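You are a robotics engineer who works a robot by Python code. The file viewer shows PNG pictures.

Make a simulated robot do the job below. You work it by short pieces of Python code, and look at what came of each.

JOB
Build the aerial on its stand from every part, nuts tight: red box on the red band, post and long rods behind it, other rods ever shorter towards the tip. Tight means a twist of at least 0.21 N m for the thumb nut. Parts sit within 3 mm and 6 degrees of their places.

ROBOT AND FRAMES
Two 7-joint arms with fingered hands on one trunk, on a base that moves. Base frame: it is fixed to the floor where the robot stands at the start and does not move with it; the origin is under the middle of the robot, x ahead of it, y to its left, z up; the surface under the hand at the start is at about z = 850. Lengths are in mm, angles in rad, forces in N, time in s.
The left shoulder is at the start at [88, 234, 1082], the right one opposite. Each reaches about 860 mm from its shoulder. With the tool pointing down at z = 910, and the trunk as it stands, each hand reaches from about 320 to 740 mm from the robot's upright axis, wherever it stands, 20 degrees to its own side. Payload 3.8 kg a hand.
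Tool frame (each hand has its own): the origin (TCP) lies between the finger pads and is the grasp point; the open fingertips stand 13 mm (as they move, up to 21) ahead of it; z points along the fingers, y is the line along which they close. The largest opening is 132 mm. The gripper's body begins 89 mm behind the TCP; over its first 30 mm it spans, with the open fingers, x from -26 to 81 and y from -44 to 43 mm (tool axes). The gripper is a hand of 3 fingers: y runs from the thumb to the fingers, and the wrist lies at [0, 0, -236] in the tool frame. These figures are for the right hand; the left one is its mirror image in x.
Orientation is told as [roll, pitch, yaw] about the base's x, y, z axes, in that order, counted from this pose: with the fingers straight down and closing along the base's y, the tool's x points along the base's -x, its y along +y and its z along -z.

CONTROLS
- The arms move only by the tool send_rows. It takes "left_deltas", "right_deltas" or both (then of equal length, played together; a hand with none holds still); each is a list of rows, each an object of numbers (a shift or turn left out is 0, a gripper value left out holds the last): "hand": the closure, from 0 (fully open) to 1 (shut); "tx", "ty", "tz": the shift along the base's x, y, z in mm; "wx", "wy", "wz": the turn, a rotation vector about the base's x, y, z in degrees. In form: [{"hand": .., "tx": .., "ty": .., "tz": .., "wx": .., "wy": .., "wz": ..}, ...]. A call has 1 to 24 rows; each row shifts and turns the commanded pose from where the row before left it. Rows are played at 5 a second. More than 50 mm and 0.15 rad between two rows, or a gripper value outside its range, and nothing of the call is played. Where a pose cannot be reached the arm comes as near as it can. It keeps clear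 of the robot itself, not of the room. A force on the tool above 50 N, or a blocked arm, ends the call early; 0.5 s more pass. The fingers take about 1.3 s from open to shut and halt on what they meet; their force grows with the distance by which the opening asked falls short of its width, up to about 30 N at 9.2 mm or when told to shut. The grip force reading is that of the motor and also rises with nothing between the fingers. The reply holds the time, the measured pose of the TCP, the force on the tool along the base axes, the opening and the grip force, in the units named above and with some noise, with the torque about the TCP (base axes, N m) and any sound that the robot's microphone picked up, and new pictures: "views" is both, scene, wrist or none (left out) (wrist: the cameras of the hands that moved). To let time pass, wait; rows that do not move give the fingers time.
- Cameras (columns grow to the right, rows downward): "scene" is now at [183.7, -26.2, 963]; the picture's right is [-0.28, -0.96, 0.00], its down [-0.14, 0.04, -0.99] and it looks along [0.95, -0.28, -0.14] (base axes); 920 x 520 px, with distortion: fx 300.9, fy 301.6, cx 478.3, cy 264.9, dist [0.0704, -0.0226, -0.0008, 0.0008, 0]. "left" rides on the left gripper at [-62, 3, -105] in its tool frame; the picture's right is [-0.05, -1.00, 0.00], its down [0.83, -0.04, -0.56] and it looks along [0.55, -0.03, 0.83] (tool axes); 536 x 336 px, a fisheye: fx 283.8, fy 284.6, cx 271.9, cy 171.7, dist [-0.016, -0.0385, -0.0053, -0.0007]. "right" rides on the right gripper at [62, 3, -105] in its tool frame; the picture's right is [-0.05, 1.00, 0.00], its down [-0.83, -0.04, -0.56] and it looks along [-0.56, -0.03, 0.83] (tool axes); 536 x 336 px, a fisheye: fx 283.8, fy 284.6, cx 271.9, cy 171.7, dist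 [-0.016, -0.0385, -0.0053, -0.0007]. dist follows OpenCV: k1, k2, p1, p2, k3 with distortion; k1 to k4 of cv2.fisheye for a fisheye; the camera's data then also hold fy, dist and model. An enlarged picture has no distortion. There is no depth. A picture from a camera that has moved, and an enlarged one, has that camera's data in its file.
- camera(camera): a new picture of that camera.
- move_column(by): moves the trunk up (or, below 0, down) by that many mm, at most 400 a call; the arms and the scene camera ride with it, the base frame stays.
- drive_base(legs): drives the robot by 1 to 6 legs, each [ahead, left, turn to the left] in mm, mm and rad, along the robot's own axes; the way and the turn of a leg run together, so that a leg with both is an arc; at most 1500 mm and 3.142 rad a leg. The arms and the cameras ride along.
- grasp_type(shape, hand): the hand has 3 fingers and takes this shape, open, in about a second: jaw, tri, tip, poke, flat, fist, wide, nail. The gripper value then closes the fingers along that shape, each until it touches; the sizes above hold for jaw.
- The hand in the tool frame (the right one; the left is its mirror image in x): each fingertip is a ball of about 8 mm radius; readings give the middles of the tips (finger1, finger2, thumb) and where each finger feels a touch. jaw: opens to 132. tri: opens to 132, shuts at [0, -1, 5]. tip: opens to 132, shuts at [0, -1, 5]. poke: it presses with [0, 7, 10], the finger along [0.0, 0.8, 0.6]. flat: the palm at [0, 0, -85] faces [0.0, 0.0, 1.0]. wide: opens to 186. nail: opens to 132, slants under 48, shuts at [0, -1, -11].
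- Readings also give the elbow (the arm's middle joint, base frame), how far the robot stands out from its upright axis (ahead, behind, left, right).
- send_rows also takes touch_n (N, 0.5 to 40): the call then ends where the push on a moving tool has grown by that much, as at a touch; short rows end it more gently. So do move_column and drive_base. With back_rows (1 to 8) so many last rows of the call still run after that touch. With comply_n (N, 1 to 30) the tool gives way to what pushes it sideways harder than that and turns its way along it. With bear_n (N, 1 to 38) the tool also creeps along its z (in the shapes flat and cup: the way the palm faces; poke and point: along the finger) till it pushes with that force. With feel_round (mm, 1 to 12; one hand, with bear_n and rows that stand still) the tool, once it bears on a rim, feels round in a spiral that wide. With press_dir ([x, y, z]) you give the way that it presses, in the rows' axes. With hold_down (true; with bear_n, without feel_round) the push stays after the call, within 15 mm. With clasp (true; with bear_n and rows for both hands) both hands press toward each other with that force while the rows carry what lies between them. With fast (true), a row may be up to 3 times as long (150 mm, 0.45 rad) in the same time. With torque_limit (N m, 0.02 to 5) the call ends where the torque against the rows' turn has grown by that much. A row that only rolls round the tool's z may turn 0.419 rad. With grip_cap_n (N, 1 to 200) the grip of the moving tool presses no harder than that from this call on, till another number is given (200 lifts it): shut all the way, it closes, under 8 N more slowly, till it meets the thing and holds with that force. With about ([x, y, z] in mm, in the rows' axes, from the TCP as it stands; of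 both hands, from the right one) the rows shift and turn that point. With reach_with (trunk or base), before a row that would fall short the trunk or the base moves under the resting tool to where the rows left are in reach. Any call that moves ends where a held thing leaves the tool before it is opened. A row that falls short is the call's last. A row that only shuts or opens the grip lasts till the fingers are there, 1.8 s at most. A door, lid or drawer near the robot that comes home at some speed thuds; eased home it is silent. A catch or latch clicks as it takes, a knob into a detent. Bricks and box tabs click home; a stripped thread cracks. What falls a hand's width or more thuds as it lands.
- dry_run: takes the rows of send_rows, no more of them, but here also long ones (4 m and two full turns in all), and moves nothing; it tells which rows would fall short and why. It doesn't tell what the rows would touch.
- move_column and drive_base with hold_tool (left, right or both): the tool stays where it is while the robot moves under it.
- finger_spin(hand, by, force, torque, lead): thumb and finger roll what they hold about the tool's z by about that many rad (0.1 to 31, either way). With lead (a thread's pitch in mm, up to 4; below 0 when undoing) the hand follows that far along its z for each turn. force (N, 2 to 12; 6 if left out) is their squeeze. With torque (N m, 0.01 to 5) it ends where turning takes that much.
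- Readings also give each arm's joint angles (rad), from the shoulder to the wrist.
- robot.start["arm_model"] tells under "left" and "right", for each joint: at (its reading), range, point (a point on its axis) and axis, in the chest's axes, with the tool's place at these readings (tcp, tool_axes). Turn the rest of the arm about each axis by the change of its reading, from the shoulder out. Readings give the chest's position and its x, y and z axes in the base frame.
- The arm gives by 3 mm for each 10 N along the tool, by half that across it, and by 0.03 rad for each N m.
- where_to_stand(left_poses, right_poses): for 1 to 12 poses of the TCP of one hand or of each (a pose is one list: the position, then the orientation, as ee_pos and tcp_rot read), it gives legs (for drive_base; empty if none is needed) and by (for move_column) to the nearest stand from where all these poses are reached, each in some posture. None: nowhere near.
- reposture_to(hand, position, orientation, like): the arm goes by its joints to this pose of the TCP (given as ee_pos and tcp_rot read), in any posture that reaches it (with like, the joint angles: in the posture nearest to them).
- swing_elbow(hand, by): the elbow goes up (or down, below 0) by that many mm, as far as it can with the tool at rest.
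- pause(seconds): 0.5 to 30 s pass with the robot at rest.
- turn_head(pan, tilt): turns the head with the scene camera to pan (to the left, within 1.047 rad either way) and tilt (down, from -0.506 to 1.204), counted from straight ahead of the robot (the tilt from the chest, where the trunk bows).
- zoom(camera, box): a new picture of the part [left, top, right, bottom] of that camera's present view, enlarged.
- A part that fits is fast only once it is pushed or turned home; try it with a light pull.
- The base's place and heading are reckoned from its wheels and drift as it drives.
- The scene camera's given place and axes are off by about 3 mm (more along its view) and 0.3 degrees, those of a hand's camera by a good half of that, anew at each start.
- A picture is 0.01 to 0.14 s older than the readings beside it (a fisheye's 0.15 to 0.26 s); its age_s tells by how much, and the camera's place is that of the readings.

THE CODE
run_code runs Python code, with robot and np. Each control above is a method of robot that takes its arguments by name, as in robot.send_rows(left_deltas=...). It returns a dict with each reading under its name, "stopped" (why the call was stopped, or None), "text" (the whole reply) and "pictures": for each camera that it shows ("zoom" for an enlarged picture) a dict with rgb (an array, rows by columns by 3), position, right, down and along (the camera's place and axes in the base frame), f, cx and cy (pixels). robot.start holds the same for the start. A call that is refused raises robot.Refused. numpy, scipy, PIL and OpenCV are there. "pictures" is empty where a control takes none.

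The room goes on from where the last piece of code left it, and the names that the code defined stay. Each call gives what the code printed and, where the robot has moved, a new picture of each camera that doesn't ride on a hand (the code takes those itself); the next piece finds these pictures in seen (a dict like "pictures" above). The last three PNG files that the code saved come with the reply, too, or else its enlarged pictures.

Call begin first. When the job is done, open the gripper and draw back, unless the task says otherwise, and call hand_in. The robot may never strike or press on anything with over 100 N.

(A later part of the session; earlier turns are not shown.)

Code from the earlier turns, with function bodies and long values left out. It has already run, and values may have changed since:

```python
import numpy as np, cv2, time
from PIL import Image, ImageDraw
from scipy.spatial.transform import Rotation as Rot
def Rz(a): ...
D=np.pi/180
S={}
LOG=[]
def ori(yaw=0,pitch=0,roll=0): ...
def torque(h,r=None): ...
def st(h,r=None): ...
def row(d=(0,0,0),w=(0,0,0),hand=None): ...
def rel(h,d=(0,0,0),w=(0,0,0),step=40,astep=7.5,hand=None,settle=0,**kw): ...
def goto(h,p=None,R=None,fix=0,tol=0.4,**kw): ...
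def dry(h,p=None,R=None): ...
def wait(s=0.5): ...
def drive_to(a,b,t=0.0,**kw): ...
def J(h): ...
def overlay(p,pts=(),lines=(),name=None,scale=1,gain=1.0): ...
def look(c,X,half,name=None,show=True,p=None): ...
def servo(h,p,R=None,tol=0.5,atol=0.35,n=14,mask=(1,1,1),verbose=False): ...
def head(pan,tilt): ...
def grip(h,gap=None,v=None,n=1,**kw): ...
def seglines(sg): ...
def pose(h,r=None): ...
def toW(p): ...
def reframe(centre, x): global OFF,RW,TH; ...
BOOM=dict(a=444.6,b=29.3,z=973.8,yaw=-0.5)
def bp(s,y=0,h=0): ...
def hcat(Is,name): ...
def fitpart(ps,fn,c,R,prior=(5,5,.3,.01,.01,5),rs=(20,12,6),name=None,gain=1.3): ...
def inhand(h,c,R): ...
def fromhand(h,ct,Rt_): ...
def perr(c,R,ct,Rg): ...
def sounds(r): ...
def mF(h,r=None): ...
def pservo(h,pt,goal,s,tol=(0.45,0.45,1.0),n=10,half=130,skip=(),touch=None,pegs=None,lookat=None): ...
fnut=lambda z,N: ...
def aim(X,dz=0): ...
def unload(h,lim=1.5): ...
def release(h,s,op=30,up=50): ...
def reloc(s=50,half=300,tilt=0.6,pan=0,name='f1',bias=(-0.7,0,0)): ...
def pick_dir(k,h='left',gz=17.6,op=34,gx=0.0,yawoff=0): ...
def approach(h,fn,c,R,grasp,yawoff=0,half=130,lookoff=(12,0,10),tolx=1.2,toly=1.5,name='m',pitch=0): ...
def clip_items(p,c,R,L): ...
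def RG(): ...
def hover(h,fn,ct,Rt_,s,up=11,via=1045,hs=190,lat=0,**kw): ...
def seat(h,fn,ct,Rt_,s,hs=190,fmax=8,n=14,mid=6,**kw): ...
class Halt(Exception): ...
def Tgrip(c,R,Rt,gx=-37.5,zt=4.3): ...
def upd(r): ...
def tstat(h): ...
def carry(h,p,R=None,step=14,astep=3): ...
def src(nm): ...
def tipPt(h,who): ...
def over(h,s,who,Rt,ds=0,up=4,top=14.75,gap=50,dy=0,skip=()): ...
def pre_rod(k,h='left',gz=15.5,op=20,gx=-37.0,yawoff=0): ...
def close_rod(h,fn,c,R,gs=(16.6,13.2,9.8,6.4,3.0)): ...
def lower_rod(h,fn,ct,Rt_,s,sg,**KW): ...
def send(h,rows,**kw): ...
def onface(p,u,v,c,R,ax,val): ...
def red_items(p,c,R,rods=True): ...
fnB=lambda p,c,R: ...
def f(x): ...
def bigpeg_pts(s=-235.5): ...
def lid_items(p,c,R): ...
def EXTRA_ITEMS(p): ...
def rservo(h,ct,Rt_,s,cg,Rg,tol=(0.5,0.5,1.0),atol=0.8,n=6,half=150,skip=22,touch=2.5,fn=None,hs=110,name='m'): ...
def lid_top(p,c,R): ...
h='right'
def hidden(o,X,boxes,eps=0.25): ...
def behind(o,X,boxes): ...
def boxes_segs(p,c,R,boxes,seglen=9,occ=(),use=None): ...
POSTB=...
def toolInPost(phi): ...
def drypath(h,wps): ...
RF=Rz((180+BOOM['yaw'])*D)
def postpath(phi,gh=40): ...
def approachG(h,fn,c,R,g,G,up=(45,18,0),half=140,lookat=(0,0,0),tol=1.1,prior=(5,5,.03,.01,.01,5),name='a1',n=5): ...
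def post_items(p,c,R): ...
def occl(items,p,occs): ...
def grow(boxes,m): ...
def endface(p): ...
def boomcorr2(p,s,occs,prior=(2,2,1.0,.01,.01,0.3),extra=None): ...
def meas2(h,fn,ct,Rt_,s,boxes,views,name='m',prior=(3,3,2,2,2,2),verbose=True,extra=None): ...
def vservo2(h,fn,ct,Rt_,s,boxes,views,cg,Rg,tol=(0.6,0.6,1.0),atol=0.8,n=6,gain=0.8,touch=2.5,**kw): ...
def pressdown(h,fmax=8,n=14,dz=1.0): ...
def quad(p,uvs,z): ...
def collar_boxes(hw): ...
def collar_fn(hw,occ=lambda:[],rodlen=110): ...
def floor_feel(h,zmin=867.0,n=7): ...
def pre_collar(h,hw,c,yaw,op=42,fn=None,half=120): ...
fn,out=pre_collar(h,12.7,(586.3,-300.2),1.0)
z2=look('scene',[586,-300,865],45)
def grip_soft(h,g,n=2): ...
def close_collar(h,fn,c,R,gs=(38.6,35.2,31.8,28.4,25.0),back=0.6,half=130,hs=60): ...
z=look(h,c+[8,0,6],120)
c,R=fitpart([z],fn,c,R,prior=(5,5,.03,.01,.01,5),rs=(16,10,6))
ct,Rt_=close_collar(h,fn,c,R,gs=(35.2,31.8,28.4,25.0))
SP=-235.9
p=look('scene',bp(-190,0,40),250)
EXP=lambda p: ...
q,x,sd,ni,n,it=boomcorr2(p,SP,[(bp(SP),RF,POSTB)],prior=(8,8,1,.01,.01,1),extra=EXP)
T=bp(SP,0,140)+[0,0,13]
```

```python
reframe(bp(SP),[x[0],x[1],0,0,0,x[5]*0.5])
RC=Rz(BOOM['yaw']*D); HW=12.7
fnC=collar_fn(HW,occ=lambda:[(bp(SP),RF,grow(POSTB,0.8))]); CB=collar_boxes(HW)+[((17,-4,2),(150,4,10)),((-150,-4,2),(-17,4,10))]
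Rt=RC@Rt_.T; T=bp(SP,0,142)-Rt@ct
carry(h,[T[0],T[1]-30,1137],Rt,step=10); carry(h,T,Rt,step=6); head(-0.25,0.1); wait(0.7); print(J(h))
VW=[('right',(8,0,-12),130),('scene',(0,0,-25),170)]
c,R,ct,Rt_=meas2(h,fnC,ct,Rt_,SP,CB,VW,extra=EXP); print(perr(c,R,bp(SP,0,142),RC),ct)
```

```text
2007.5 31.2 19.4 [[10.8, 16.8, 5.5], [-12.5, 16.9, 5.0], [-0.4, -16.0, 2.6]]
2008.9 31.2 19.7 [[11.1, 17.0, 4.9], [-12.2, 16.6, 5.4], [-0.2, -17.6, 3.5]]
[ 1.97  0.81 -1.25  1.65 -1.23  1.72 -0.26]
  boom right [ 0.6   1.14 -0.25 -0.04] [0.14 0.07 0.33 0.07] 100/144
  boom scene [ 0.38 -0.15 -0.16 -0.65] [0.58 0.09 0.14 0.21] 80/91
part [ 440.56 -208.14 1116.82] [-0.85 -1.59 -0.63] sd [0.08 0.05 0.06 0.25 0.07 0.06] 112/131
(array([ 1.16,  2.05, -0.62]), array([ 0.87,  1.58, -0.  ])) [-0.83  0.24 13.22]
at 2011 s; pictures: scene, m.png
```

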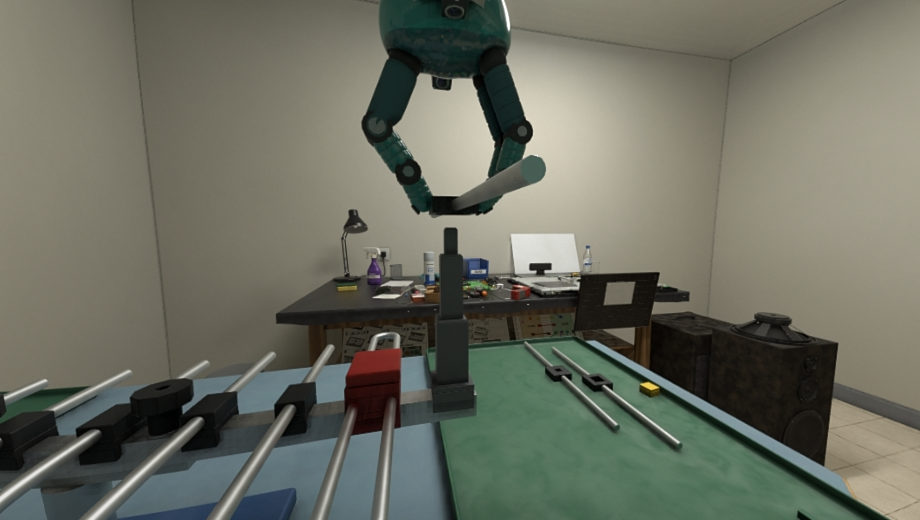

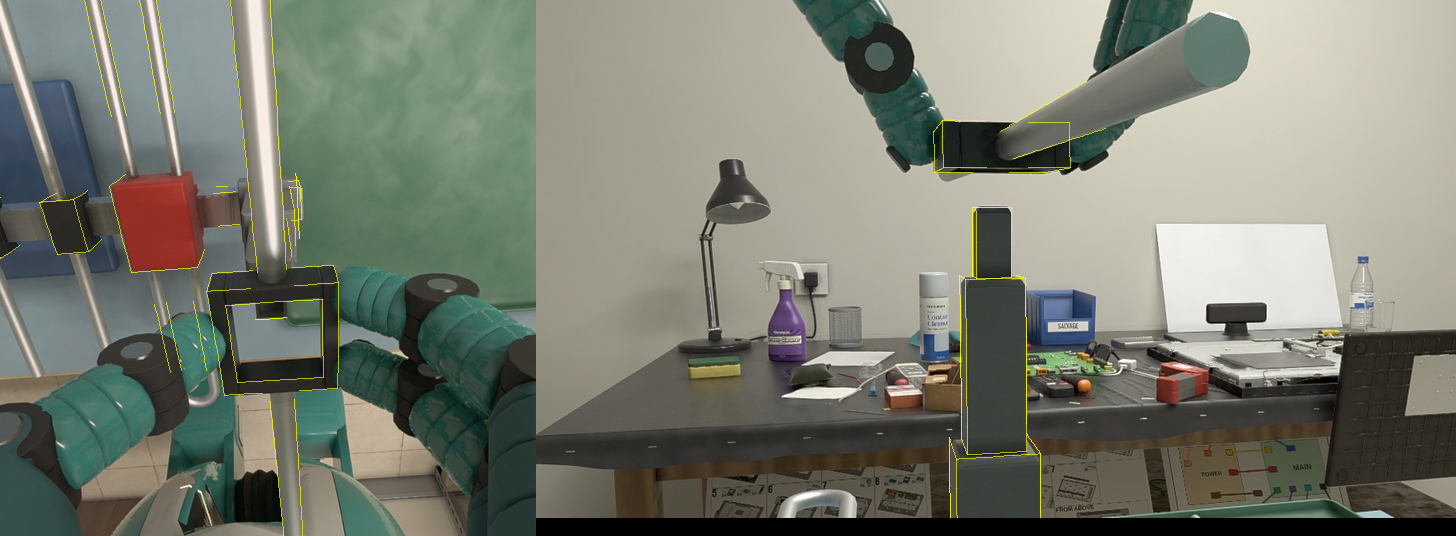

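```python
c,R,ct,Rt_=vservo2(h,fnC,ct,Rt_,SP,CB,VW,bp(SP,0,140),RC,tol=(1.2,1.2,2.5),atol=1.0,n=3,extra=EXP,name=None)
r=rel(h,(0,0,-22),step=4,settle=2,touch_n=2.5); print(r.get('stopped')); wait(0.5)
VW=[('right',(8,0,0),130),('scene',(0,0,0),170)]
c,R,ct,Rt_=vservo2(h,fnC,ct,Rt_,SP,CB,VW,bp(SP,0,118),RC,tol=(1.2,1.2,2.5),atol=1.0,n=3,extra=EXP,name='v')
r=rel(h,(0,0,-48),step=4,settle=2,touch_n=2.5); print(r.get('stopped')); head(-0.25,0.25); wait(0.5)
c,R,ct,Rt_=vservo2(h,fnC,ct,Rt_,SP,CB,VW,bp(SP,0,66),RC,tol=(0.6,0.6,1.5),atol=0.8,n=6,extra=EXP); tstat(h)
```

```text
boom right [ 0.55  1.15 -0.27 -0.04] [0.13 0.07 0.36 0.08] 109/151
  boom scene [ 1.02 -0.23 -0.38 -0.57] [0.56 0.09 0.13 0.21] 82/93
part [ 440.75 -208.11 1117.09] [-0.66 -1.55 -0.66] sd [0.08 0.05 0.06 0.24 0.07 0.06] 114/129
   e [ 0.97  2.03 -2.89] w [0.68 1.54 0.02] F [-0.16  0.16 -0.6 ]
part [ 442.11 -206.86 1114.93] [-0.44 -0.42 -0.82] sd [0.08 0.05 0.06 0.25 0.09 0.07] 106/125
   e [-0.39  0.77 -0.73] w [0.45 0.42 0.17] F [-0.22 -0.29 -0.3 ]
None
  boom right [ 0.4   0.29 -0.52 -0.17] [0.14 0.06 0.31 0.09] 114/155
  boom scene [ 1.18 -0.25 -0.43 -0.56] [0.55 0.09 0.13 0.22] 71/78
part [ 442.62 -209.39 1091.99] [ 0.15  0.14 -0.81] sd [0.08 0.06 0.08 0.35 0.07 0.07] 98/111
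   e [-0.9   3.31  0.21] w [-0.15 -0.14  0.16] F [ 0.32 -0.31 -0.3 ]
part [ 441.27 -205.65 1092.62] [-1.31 -0.69 -0.94] sd [0.09 0.07 0.09 0.42 0.07 0.07] 101/119
   e [ 0.45 -0.43 -0.42] w [1.32 0.68 0.3 ] F [-0.43 -0.58  0.1 ]
part [ 442.23 -206.15 1092.54] [ 0.08 -0.02 -0.32] sd [0.08 0.06 0.08 0.37 0.07 0.07] 104/112
   e [-0.51  0.07 -0.34] w [-0.08  0.02 -0.33] F [0.33 1.18 0.3 ]
None
  boom right [ 1.22 -0.59  0.38 -0.44] [0.1  0.05 0.15 0.08] 89/114
  boom scene [-0.06  0.09 -0.44 -0.31] [0.16 0.03 0.06 0.11] 141/204
part [ 442.23 -204.78 1043.8 ] [-0.14  0.53 -0.09] sd [0.09 0.07 0.07 0.42 0.1  0.08] 84/115
   e [-0.51 -1.3  -3.6 ] w [ 0.13 -0.53 -0.56] F [-0.56 -0.83  0.2 ]
part [ 441.85 -206.58 1040.82] [ 0.23  0.57 -0.27] sd [0.1  0.06 0.07 0.3  0.11 0.08] 99/116
   e [-0.12  0.5  -0.62] w [-0.23 -0.57 -0.37] F [-0.59 -0.42 -0.9 ]
2023.6 30.1 16.2 [[11.8, 15.6, 5.3], [-12.3, 17.3, 4.8], [0.5, -17.2, 4.2]]
at 2024 s; pictures: scene, v.png, m.png
```

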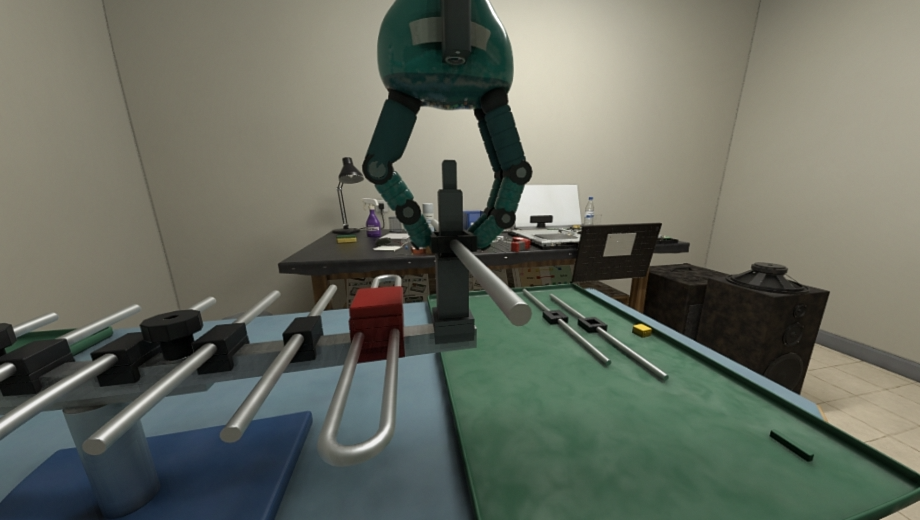

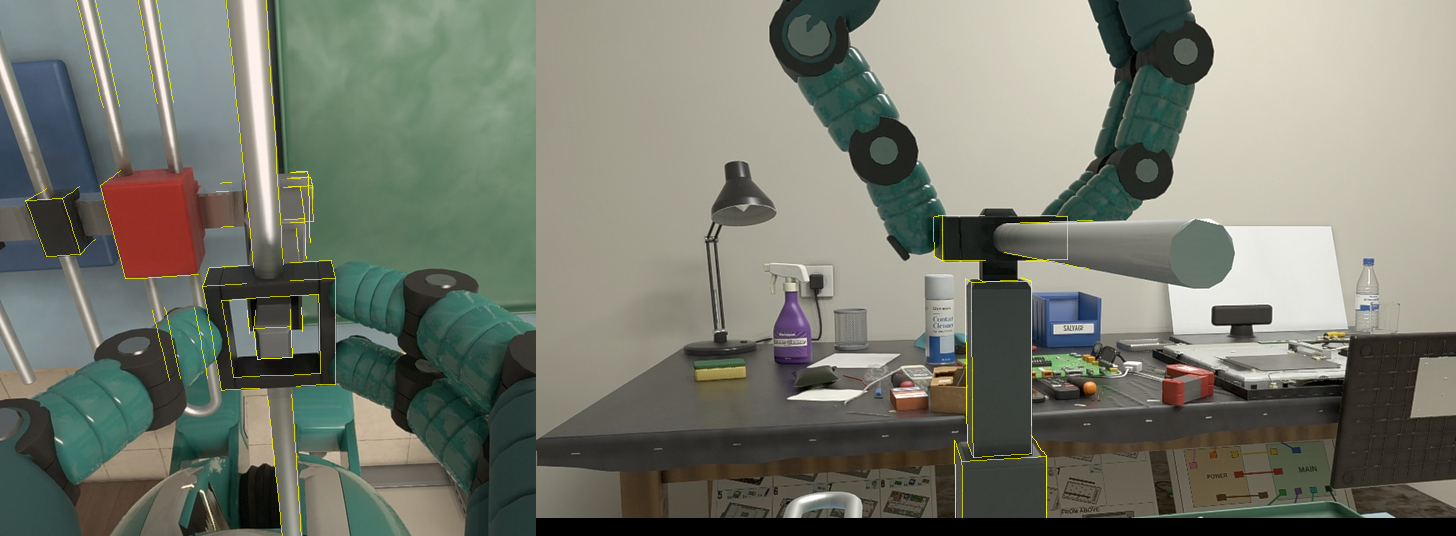

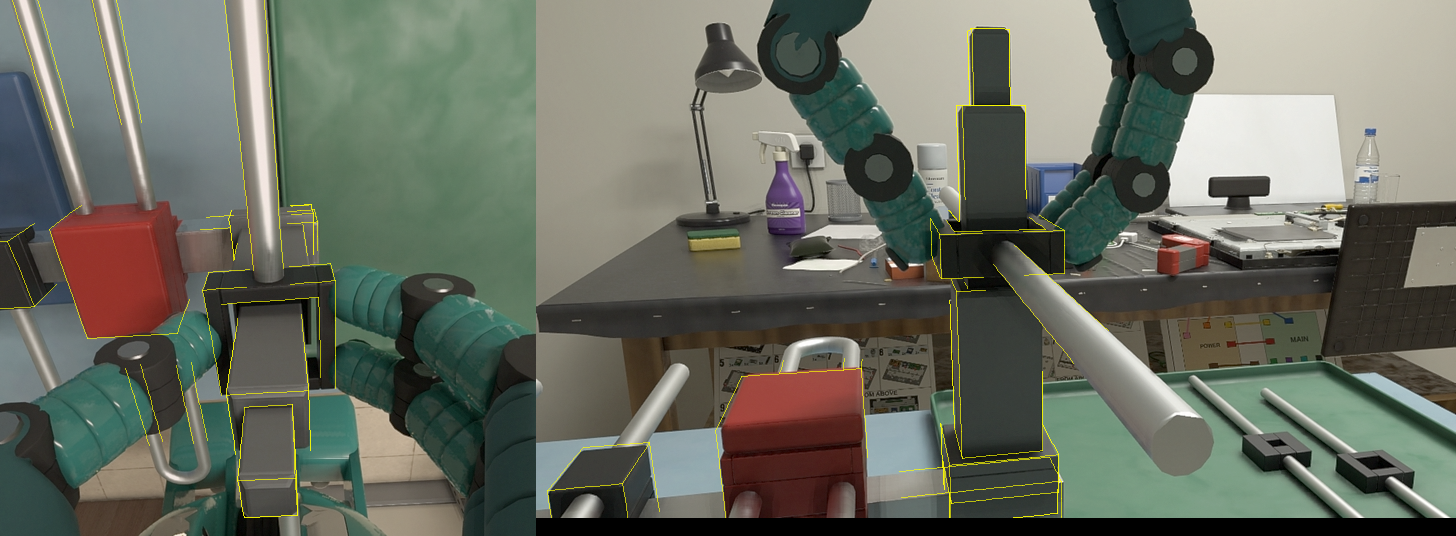

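```python
def slide(h,dist,step=1.5,fz=2.5,fl=3.0):
    z0=pose(h)[0][2]; done=0
    while done<dist-0.01:
        d=min(step,dist-done); r=send(h,[row((0,0,-d)),row(),row(),row()]); done+=d; F=mF(h)
        if np.linalg.norm(F+[0,0,0.4])>0.9 or sounds(r): print('  %.1f'%done,'dz %.1f'%(pose(h)[0][2]-z0),F,sounds(r))
        if F[2]>fz or np.hypot(F[0],F[1])>fl or sounds(r): return False
        if np.hypot(F[0],F[1])>1.5: send(h,[row((0.25*F[0],0.25*F[1],0))])
    return True
ok=slide(h,12,step=1.5); print(ok)
if ok: ok=slide(h,20,step=2.5); print(ok)
c,R,ct,Rt_=meas2(h,fnC,ct,Rt_,SP,CB,[('right',(8,0,0),130),('scene',(0,0,40),200)],extra=EXP); print(perr(c,R,bp(SP,0,12),RC),ct); st(h)
```

```text
7.5 dz -6.8 [ 0.11  1.4  -0.01] []
  9.0 dz -8.5 [0.08 1.18 0.28] []
  10.5 dz -10.7 [-0.09  0.82  0.  ] []
True
  5.0 dz -4.7 [ 1.98 -0.36  0.24] []
  7.5 dz -7.8 [-1.13  0.22  0.09] []
True
  boom right [-1.19 -0.37 -0.83 -0.35] [0.12 0.06 0.17 0.12] 51/72
  boom scene [-0.27  0.08 -0.41  0.03] [0.18 0.04 0.06 0.1 ] 143/202
part [ 441.51 -206.02 1009.45] [ 1.03 -0.77 -0.41] sd [0.11 0.07 0.14 0.41 0.27 0.08] 78/89
(array([  0.22,  -0.06, -23.25]), array([-1.02,  0.78, -0.25])) [-3.38  0.66 13.59]
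right p [ 443.79 -205.97 1022.2 ] rpy [ -0.57  -0.29 178.23] F [-0.01  0.32 -0.9 ] T [-0.01 -0.03  0.05] gap 30.2 gf 16.4 | None left_mean force: [-0.1, 0.21, 0.19] | right_mean force: [0.05, -0.21, 0.32] | right_touch: [[10.6, 16.1, 5.0], [-12.3, 17.7, 4.9], [0.1, -17.4, 3.8]] | right joints allow a turn about the tool's z of: [3.316, -2.793]
at 2038 s; pictures: scene, m.png
```

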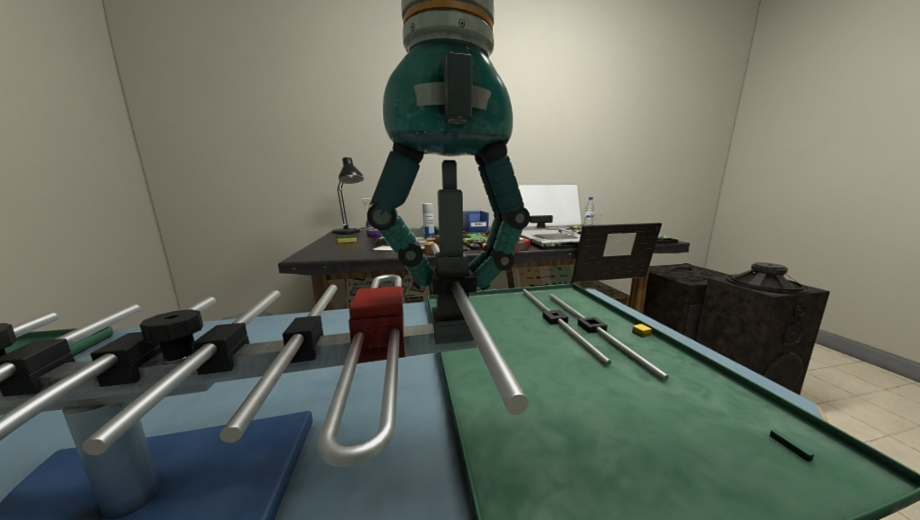

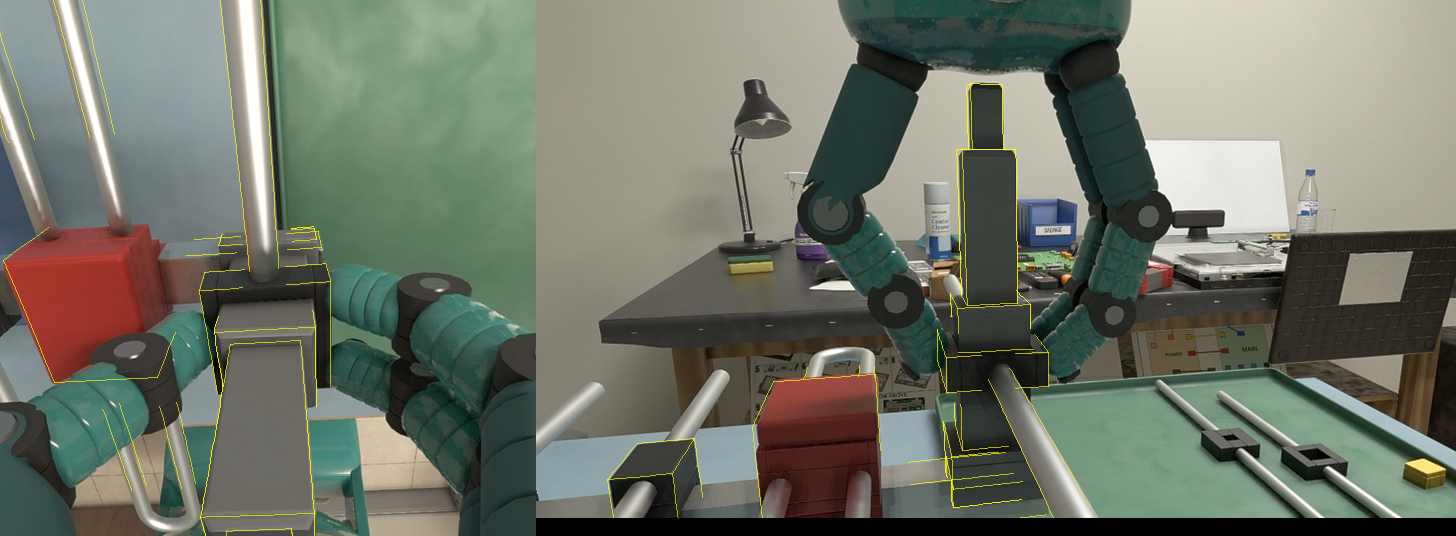

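```python
slide(h,2,step=1)
for g in (28.4,31.8,35.2,40):
    try: r=grip(h,g,n=3); print(g,sounds(r)); tstat(h)
    except Halt as e: print('H',str(e)[:300])
wait(0.5)
overlay(look('scene',bp(SP,0,25),90),gain=1.5,name='v'); st(h)
```

```text
28.4 []
2041.3 30.7 6.8 [[10.4, 16.2, 5.1], [-12.1, 17.7, 4.7], [0.0, -16.6, 4.5]]
31.8 []
2042.3 32.4 0.0 [None, None, [0.3, -17.3, 4.5]]
35.2 []
2043.3 34.3 0.0 None
40 []
2044.5 39.8 0.1 None
right p [ 442.55 -205.77 1020.6 ] rpy [ -0.57  -0.29 178.23] F [-0.5  -0.39  0.8 ] T [ 0.03 -0.02 -0.01] gap 39.8 gf 0.0 | None left_mean force: [-0.15, -0.18, -0.07] | right_mean force: [-0.59, 0.05, 0.0]
at 2045 s; pictures: scene, v.png
```

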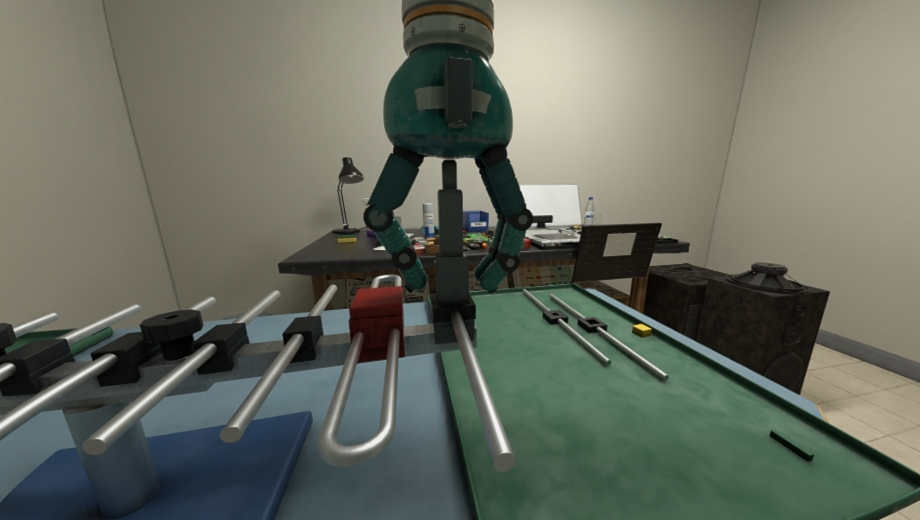

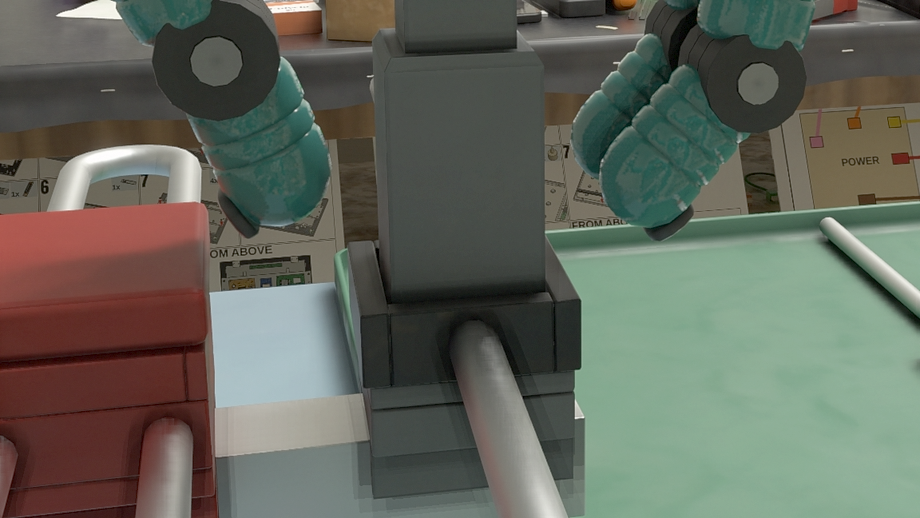

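```python
grip(h,48,n=2); r=rel(h,(0,0,110),step=12,touch_n=3); print(r.get('stopped')); st(h)
goto(h,[450,-330,1125],ori(180),step=20)
t=np.array(S[h+'_fingertips']); print(t)
Rh0=RF@toolInPost(22)
low=t[np.argmin(t[:2,0])]; th=t[2]; ang=np.arctan2(low[0]-th[0],low[1]-th[1])
Rh=Rh0@Rz(-ang); print(np.degrees(ang),(Rh@t.T).T)
ptH=(low+th)/2; goal=bp(SP,0,22+8.5+6); TH_=goal-Rh@ptH; print(TH_)
W=[([450,-350,1080],ori(225)),([450,-370,1050],ori(270,25)),(TH_+[0,-80,15],Rh),(TH_,Rh),(TH_-[0,0,10],Rh)]
print(drypath(h,W))
```

```text
None
right p [ 441.93 -204.61 1130.1 ] rpy [ -0.63  -0.29 178.23] F [-0.24 -0.51 -0.2 ] T [-0.02  0.   -0.02] gap 47.0 gf 0.0 | None right joints allow a turn about the tool's z of: [4.014, -2.793]
[[ 12.   32.5   5.1]
 [-12.6  31.7   6. ]
 [ -0.2 -33.6   4.3]]
-10.752039004330049 [[ 34.24   6.49   3.4 ]
 [ 28.78  -1.62 -19.21]
 [-32.97   6.64   4.02]]
[ 443.82 -208.59 1018.29]
every row is in reach
right fingertips at the last pose, as now bent (base frame): [[382.0, -351.0, 1013.0], [375.0, -357.0, 991.0], [319.0, -329.0, 1013.0]]
at 2053 s; pictures: scene
```

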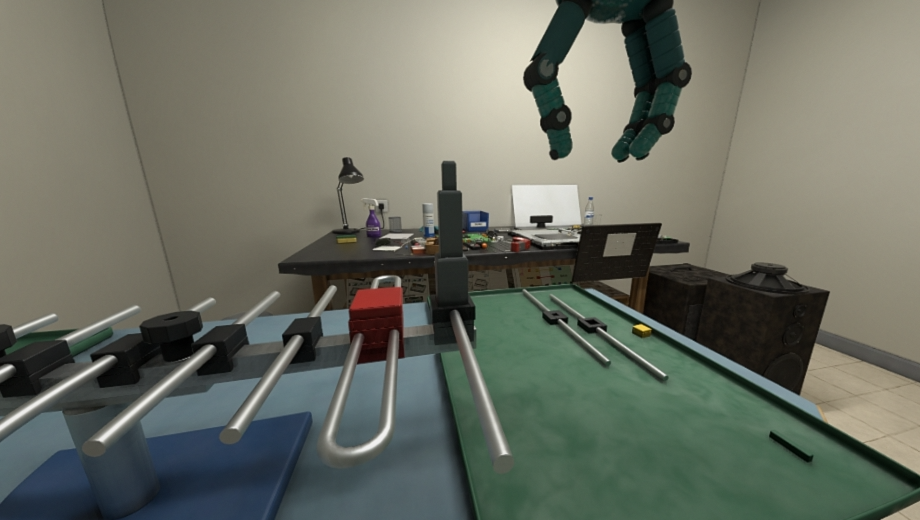

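```python
Rh=Rh0@Rz(ang); print((Rh@t.T).T)
TH_=goal-Rh@ptH; print(TH_)
W=[([450,-350,1080],ori(225)),([450,-370,1050],ori(270,25)),(TH_+[0,-80,15],Rh),(TH_,Rh),(TH_-[0,0,10],Rh)]
tx=drypath(h,W); print(tx)
if 'every row is in reach' in tx and abs((Rh@low)[2]-(Rh@th)[2])<1.5:
    for p_,R_ in W[:3]: goto(h,p_,R_,step=25,astep=6)
    servo(h,*W[2],tol=1.2,n=3); print(J(h))
    r=goto(h,TH_+[0,0,6],Rh,step=5,touch_n=2.5); wait(0.6)
    ps=[look(h,bp(SP,0,30),150),look('scene',bp(SP,0,30),130)]
    for p in ps:
        q,x,sd,ni,n,it=boomcorr2(p,SP,[(bp(SP),RF,POSTB)],extra=EXP); print(x,sd,ni,n)
    P,Rt=pose(h); t=np.array(S[h+'_fingertips']); tips=P+(Rt@t.T).T; print(tips-bp(SP))
    hcat([overlay(p,pts=tips,gain=1.3) for p in ps],'v')
```

```text
[[ 29.82  11.08  14.64]
 [ 33.53   2.76  -8.24]
 [-32.95   1.94  -7.6 ]]
[ 441.44 -208.43 1018.62]
every row is in reach
right fingertips at the last pose, as now bent (base frame): [[377.0, -345.0, 1024.0], [378.0, -354.0, 1002.0], [316.0, -333.0, 1002.0]]
[ 0.76  1.23 -0.59  1.83 -0.74  0.99 -2.96]
[-0.51 -0.67 -0.21 -0.   -0.   -0.02] [0.03 0.11 0.18 0.01 0.01 0.04] 182 216
[ 0.02  0.11 -0.58  0.   -0.    0.09] [0.21 0.03 0.11 0.01 0.01 0.05] 97 138
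[[ 28.1    8.02  62.27]
 [ 31.87  -0.26  39.38]
 [-34.6   -1.44  39.98]]
at 2064 s; pictures: scene, v.png
```

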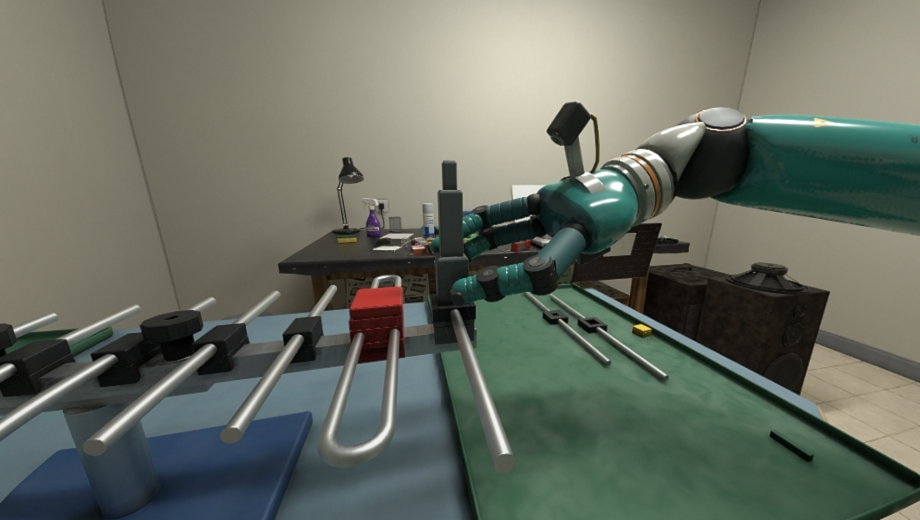

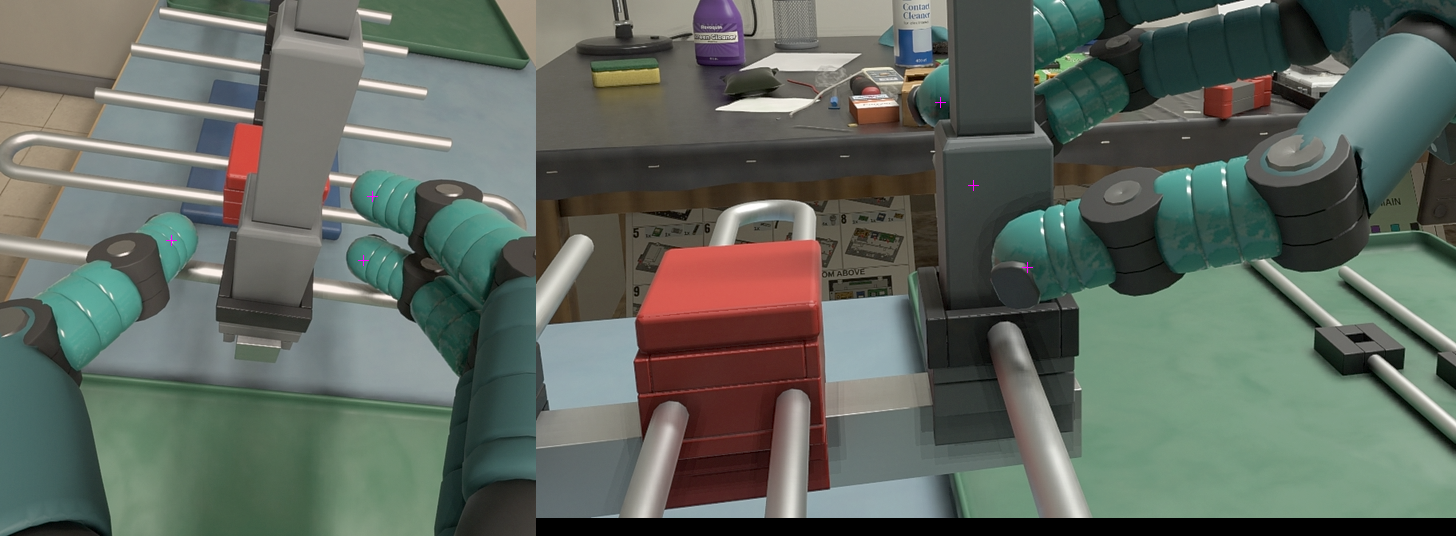

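```python
r=rel(h,(1.2,1.5,-5),step=2,settle=2,touch_n=2); print(r.get('stopped'))
snap=pressdown(h,7,14); print(snap)
P,Rt=pose(h); t=np.array(S[h+'_fingertips']); print(P+(Rt@t.T).T-bp(SP))
overlay(look('scene',bp(SP,0,25),90),gain=1.5,name='v')
```

```text
None
9 F [-0.1   0.06  2.44] [] [None, [-18.3, 31.5, 7.1], [-6.0, -36.2, 9.8]]
10 F [-0.01 -0.34  5.66] [] [None, [-18.0, 30.8, 7.2], [-5.6, -37.6, 10.4]]
11 F [-0.09 -0.92  7.88] [] [None, [-18.1, 31.1, 6.4], [-6.3, -38.0, 11.3]]
False
[[ 30.13   9.59  51.3 ]
 [ 34.58   0.69  29.67]
 [-32.06   0.89  28.53]]
at 2076 s; pictures: scene, v.png
```

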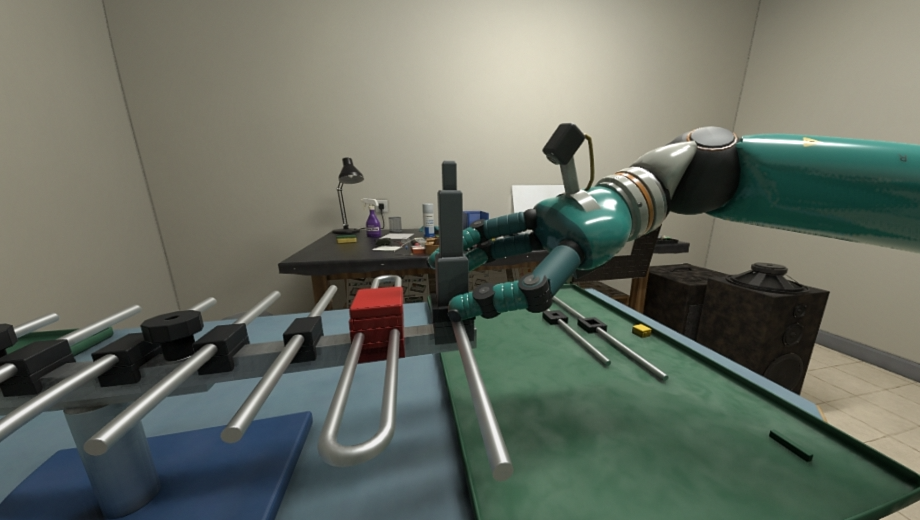

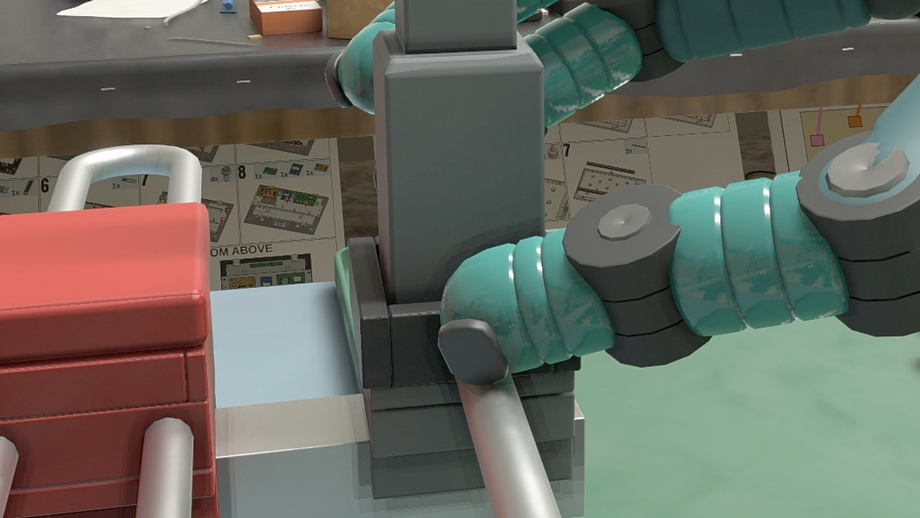

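```python
r=wait(1.5); print(sounds(r),mF(h))
Ts=[]
for i in range(6):
    r=wait(0.5); Ts.append(torque(h)); print(sounds(r),end='')
Tm=np.mean(Ts,0); F=mF(h); print(Tm,F,'lever a of the force',-Tm[1]/F[2]*1000,'TCP',pose(h)[0]-bp(SP))
print([ (L.get('time_s'),sounds(L)) for L in LOG[-120:] if 'text' in L and sounds(L)])
```

```text
[] [-0.3  -0.13  7.55]
[][][][][][][0.03 0.12 0.01] [0.05 0.13 7.17] lever a of the force -16.101670131445065 TCP [ 0.57 -1.37 36.7 ]
[]
at 2081 s; pictures: scene
```

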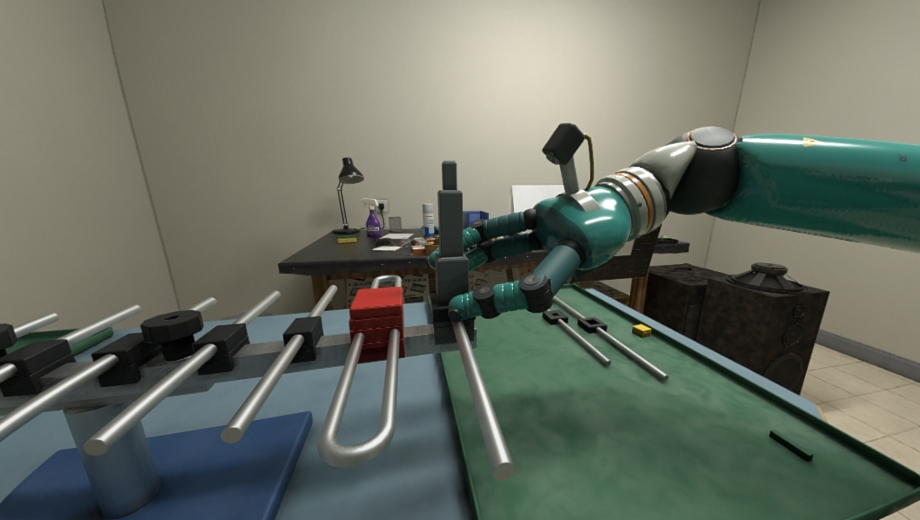

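```python
for i in range(6):
    r=send(h,[row((0,0,0),(0,0.5,0)),row(),row(),row()]); so=sounds(r); Ts=[torque(h)]
    for k in range(2): r=wait(0.5); so+=sounds(r); Ts.append(torque(h))
    Tm=np.mean(Ts,0); F=mF(h); lev=-Tm[1]/F[2]*1000; print(i,F,round(lev,1),so,J(h)[6])
    if so or lev>-3: break
overlay(look('scene',bp(SP,0,25),90),gain=1.5,name='v')
```

```text
0 [ 0.78 -0.17  8.21] -14.5 [] -2.751
1 [1.31 0.21 7.03] -16.0 [] -2.751
2 [1.44 0.72 6.85] -13.9 [] -2.749
3 [1.4  0.76 6.54] -5.2 [] -2.74
4 [0.8  0.3  6.93] -4.2 [] -2.744
5 [0.96 0.41 6.9 ] 9.8 [] -2.737
at 2093 s; pictures: scene, v.png
```

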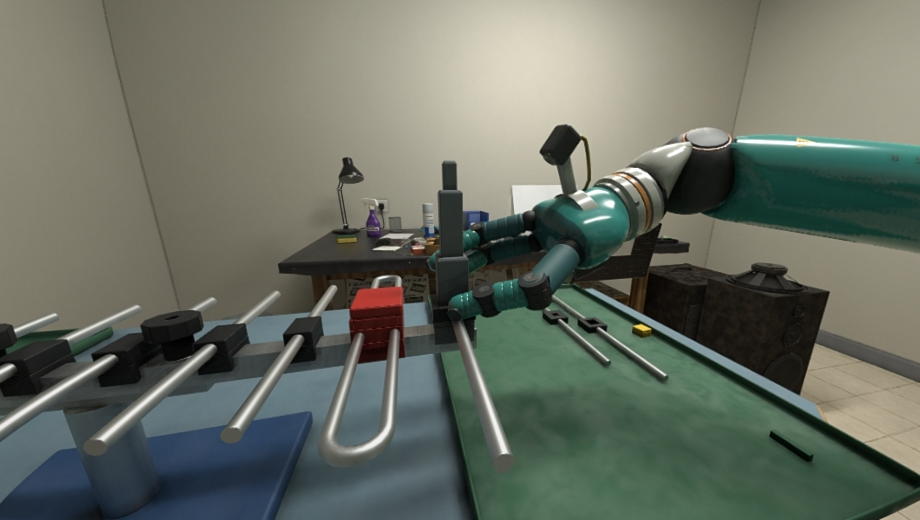

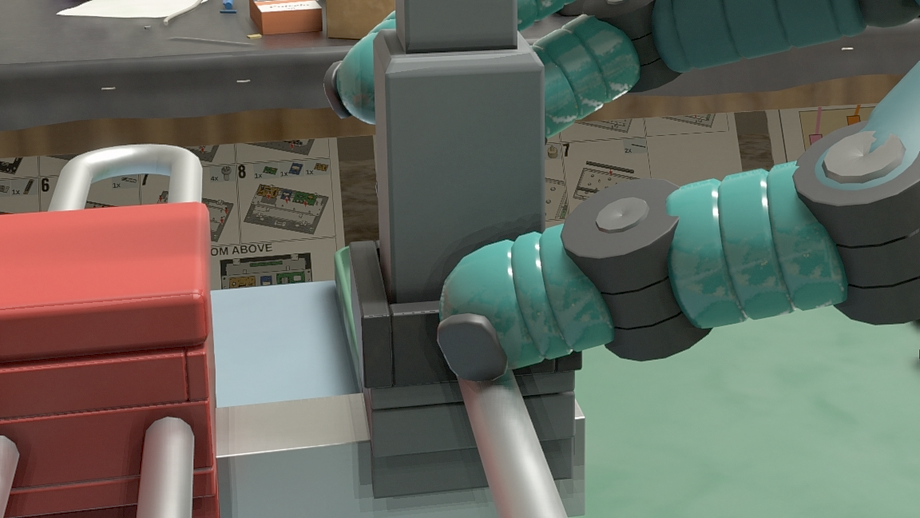

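```python
p0=look('scene',bp(100,0,-50),200)
for i in range(8):
    r=send(h,[row((0,0,-0.5),(0,-0.3 if i==0 else 0,0)),row(),row(),row()]); so=sounds(r); F=mF(h); print(i,F,round(-torque(h)[1]/F[2]*1000,1),so,pose(h)[0][2])
    if so or F[2]>11: break
r=wait(1); print(sounds(r),mF(h))
p1=look('scene',bp(100,0,-50),200)
d_=abs(p1['rgb'].astype(int)-p0['rgb'].astype(int)).max(2); Image.fromarray(np.clip(d_*4,0,255).astype(np.uint8)).save('v.png')
```

```text
0 [-0.14  0.19  6.66] 13.7 [] 1010.1
1 [-0.19  1.    8.35] 3.3 [] 1009.9
2 [ 0.36 -0.25  8.51] 9.3 [] 1009.9
3 [-0.29  0.31 10.59] -4.2 [] 1010.2
4 [-0.38  0.45 10.07] 5.8 [] 1010.3
5 [-0.23  0.03 12.43] -1.6 [] 1010.2
[] [-0.17  0.04 12.33]
at 2100 s; pictures: scene, v.png
```

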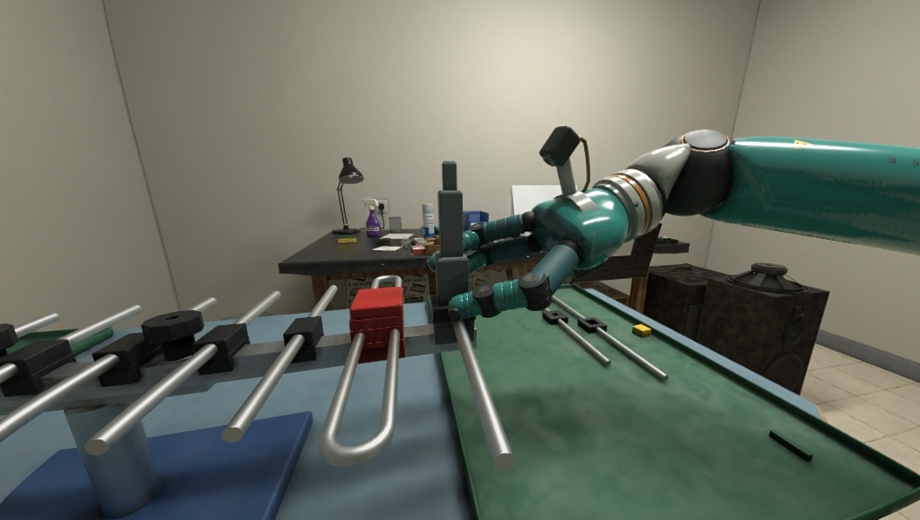

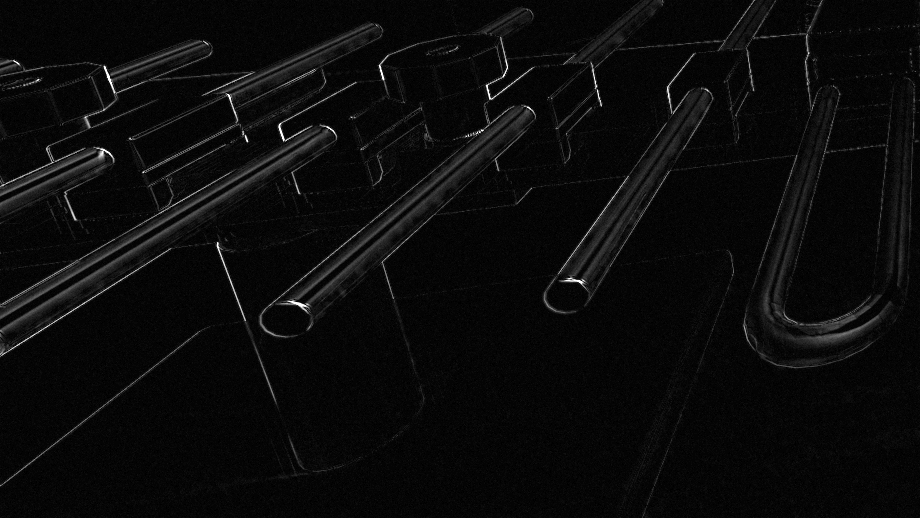

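```python
rel(h,(0,0,14),step=2); P,Rt=pose(h); r=rel(h,(0,-70,12),step=8,touch_n=3); wait(0.5)
ps=[look(h,bp(SP,0,20),150),look('scene',bp(SP,0,25),150)]
qs=[boomcorr2(p,SP,[(bp(SP),RF,POSTB),(bp(SP,0,12),RC,grow(CB,1))],extra=EXP)[0] for p in ps]
c,R=fitpart(qs,fnC,bp(SP,0,12),RC,prior=(2,2,2,2,2,2),rs=(12,6),name='v'); print(c-bp(SP,0,12))
print([ (L.get('time_s'),sounds(L)) for L in LOG[-60:] if 'text' in L and sounds(L)])
goto(h,[450,-370,1050],ori(270,25),astep=6); goto(h,[470,-400,1050],ori(225),astep=6); goto(h,[490,-420,1030],ori(180),astep=6)
drive_to(60,-200,0); st(h); st('left')
```

```text
part [ 441.96 -206.03  986.37] [-0.07 -1.14 -1.72] sd [0.09 0.07 0.08 0.3  0.12 0.06] 127/151
[0.24 0.05 0.17]
[]
base [  57.63 -202.87   -0.01] None 
right p [ 537.12 -477.91 1028.9 ] rpy [  -0.11    0.   -179.48] F [-0.02 -0.54 -0.4 ] T [ 0.02  0.04 -0.02] gap 48.0 gf 0.0 | None 
left p [ 401.11  100.35 1110.6 ] rpy [ 0.11  0.   -0.37] F [ 0.48 -0.15  0.4 ] T [0.04 0.03 0.01] gap 131.9 gf 0.0 | None
at 2113 s; pictures: scene, v.png
```

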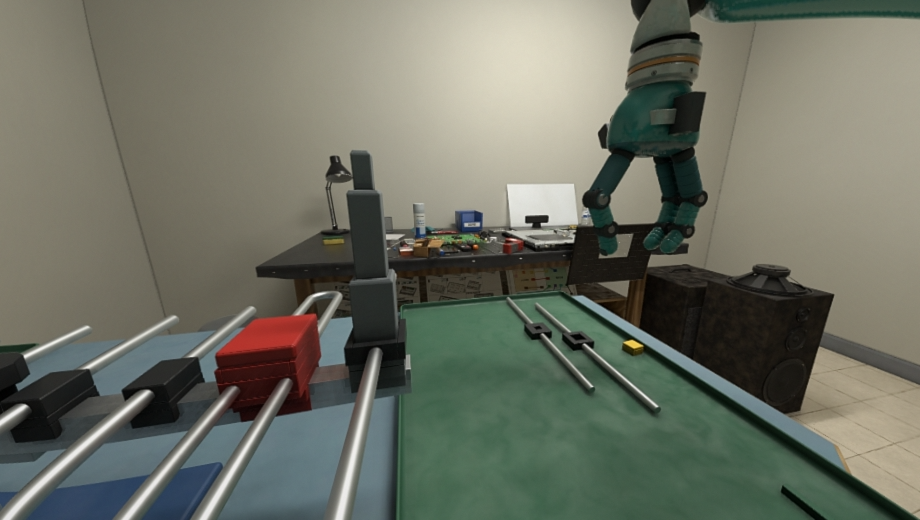

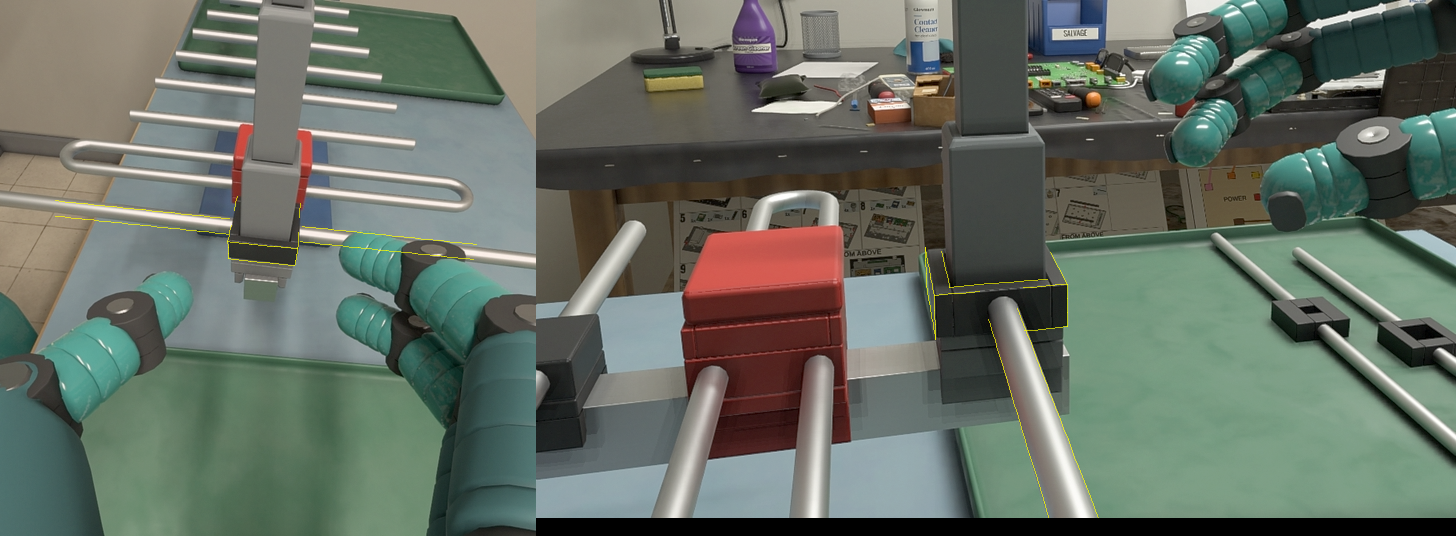

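```python
head(0,0.4); wait(0.6); p=look('scene',bp(-190,0,40),290)
ONPOST=[(bp(SP,0,12),RC,CB)]
q,x,sd,ni,n,it=boomcorr2(p,SP,[(bp(SP),RF,POSTB)]+ONPOST,prior=(8,8,1,.01,.01,1),extra=EXP); print(x,sd,ni,n)
reframe(bp(SP),[x[0],x[1],0,0,0,x[5]*0.5]); aim([660,-430,860]); print(dry(h,[669,-429,868],ori(180)))
fnS,out=pre_collar(h,5.7,(669.3,-429.3),-1.0,op=41); st(h)
overlay(look('scene',[669,-429,865],40),gain=1.4,name='w')
```

```text
[ 0.06 -0.58 -0.32  0.    0.    0.1 ] [0.13 0.04 0.06 0.01 0.01 0.04] 222 264
every row is in reach
right fingertips at the last pose, as now bent (base frame): [[486.0, -665.0, 863.0], [463.0, -657.0, 863.0], [496.0, -600.0, 864.0]]
part [ 666.98 -431.06  853.4 ] [ 0.    0.   -0.98] sd [0.07 0.04 0.03 0.01 0.01 0.05] 100/106
 err [-0.89 -0.31  0.5 ] [ 0.12  0.11 -0.02]
part [ 667.6  -430.66  853.41] [ 0.   -0.   -0.98] sd [0.07 0.05 0.03 0.01 0.01 0.07] 62/89
 err [1.05 0.55 0.01] [ 0.12  0.11 -0.02]
part [ 668.35 -430.17  853.42] [ 0.  0. -1.] sd [0.06 0.04 0.03 0.01 0.01 0.06] 72/91
 err [-1.31 -0.05  0.02] [-0.06 -0.29 -0.04]
part [ 667.1  -431.35  853.43] [ 0.   -0.   -0.99] sd [0.07 0.05 0.03 0.01 0.01 0.07] 54/85
 err [-2.49 -0.25 -0.87] [-0.06 -0.29 -0.02]
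part [ 668.19 -430.38  853.44] [ 0.    0.   -1.08] sd [0.06 0.04 0.03 0.01 0.01 0.07] 72/91
 err [ 1.7   0.65 -0.06] [-0.06 -0.29 -0.12]
part [ 667.33 -431.09  853.45] [ 0.   -0.   -0.92] sd [0.07 0.05 0.03 0.01 0.01 0.07] 61/88
 err [-2.3  -1.37  0.15] [-0.18 -0.23  0.04]
part [ 666.85 -431.18  853.46] [ 0.   -0.   -1.02] sd [0.07 0.05 0.03 0.01 0.01 0.07] 54/83
 err [-0.39 -0.1  -0.24] [-0.18 -0.23 -0.05]
right p [ 667.24 -431.08  871.7 ] rpy [ -0.17  -0.23 179.04] F [0.79 0.17 0.4 ] T [ 0.01  0.01 -0.01] gap 41.4 gf 0.0 | None left_mean force: [-0.16, 0.07, -0.3] | right_mean force: [0.0, 0.03, 0.04]
at 2129 s; pictures: scene, a1.png, w.png
```

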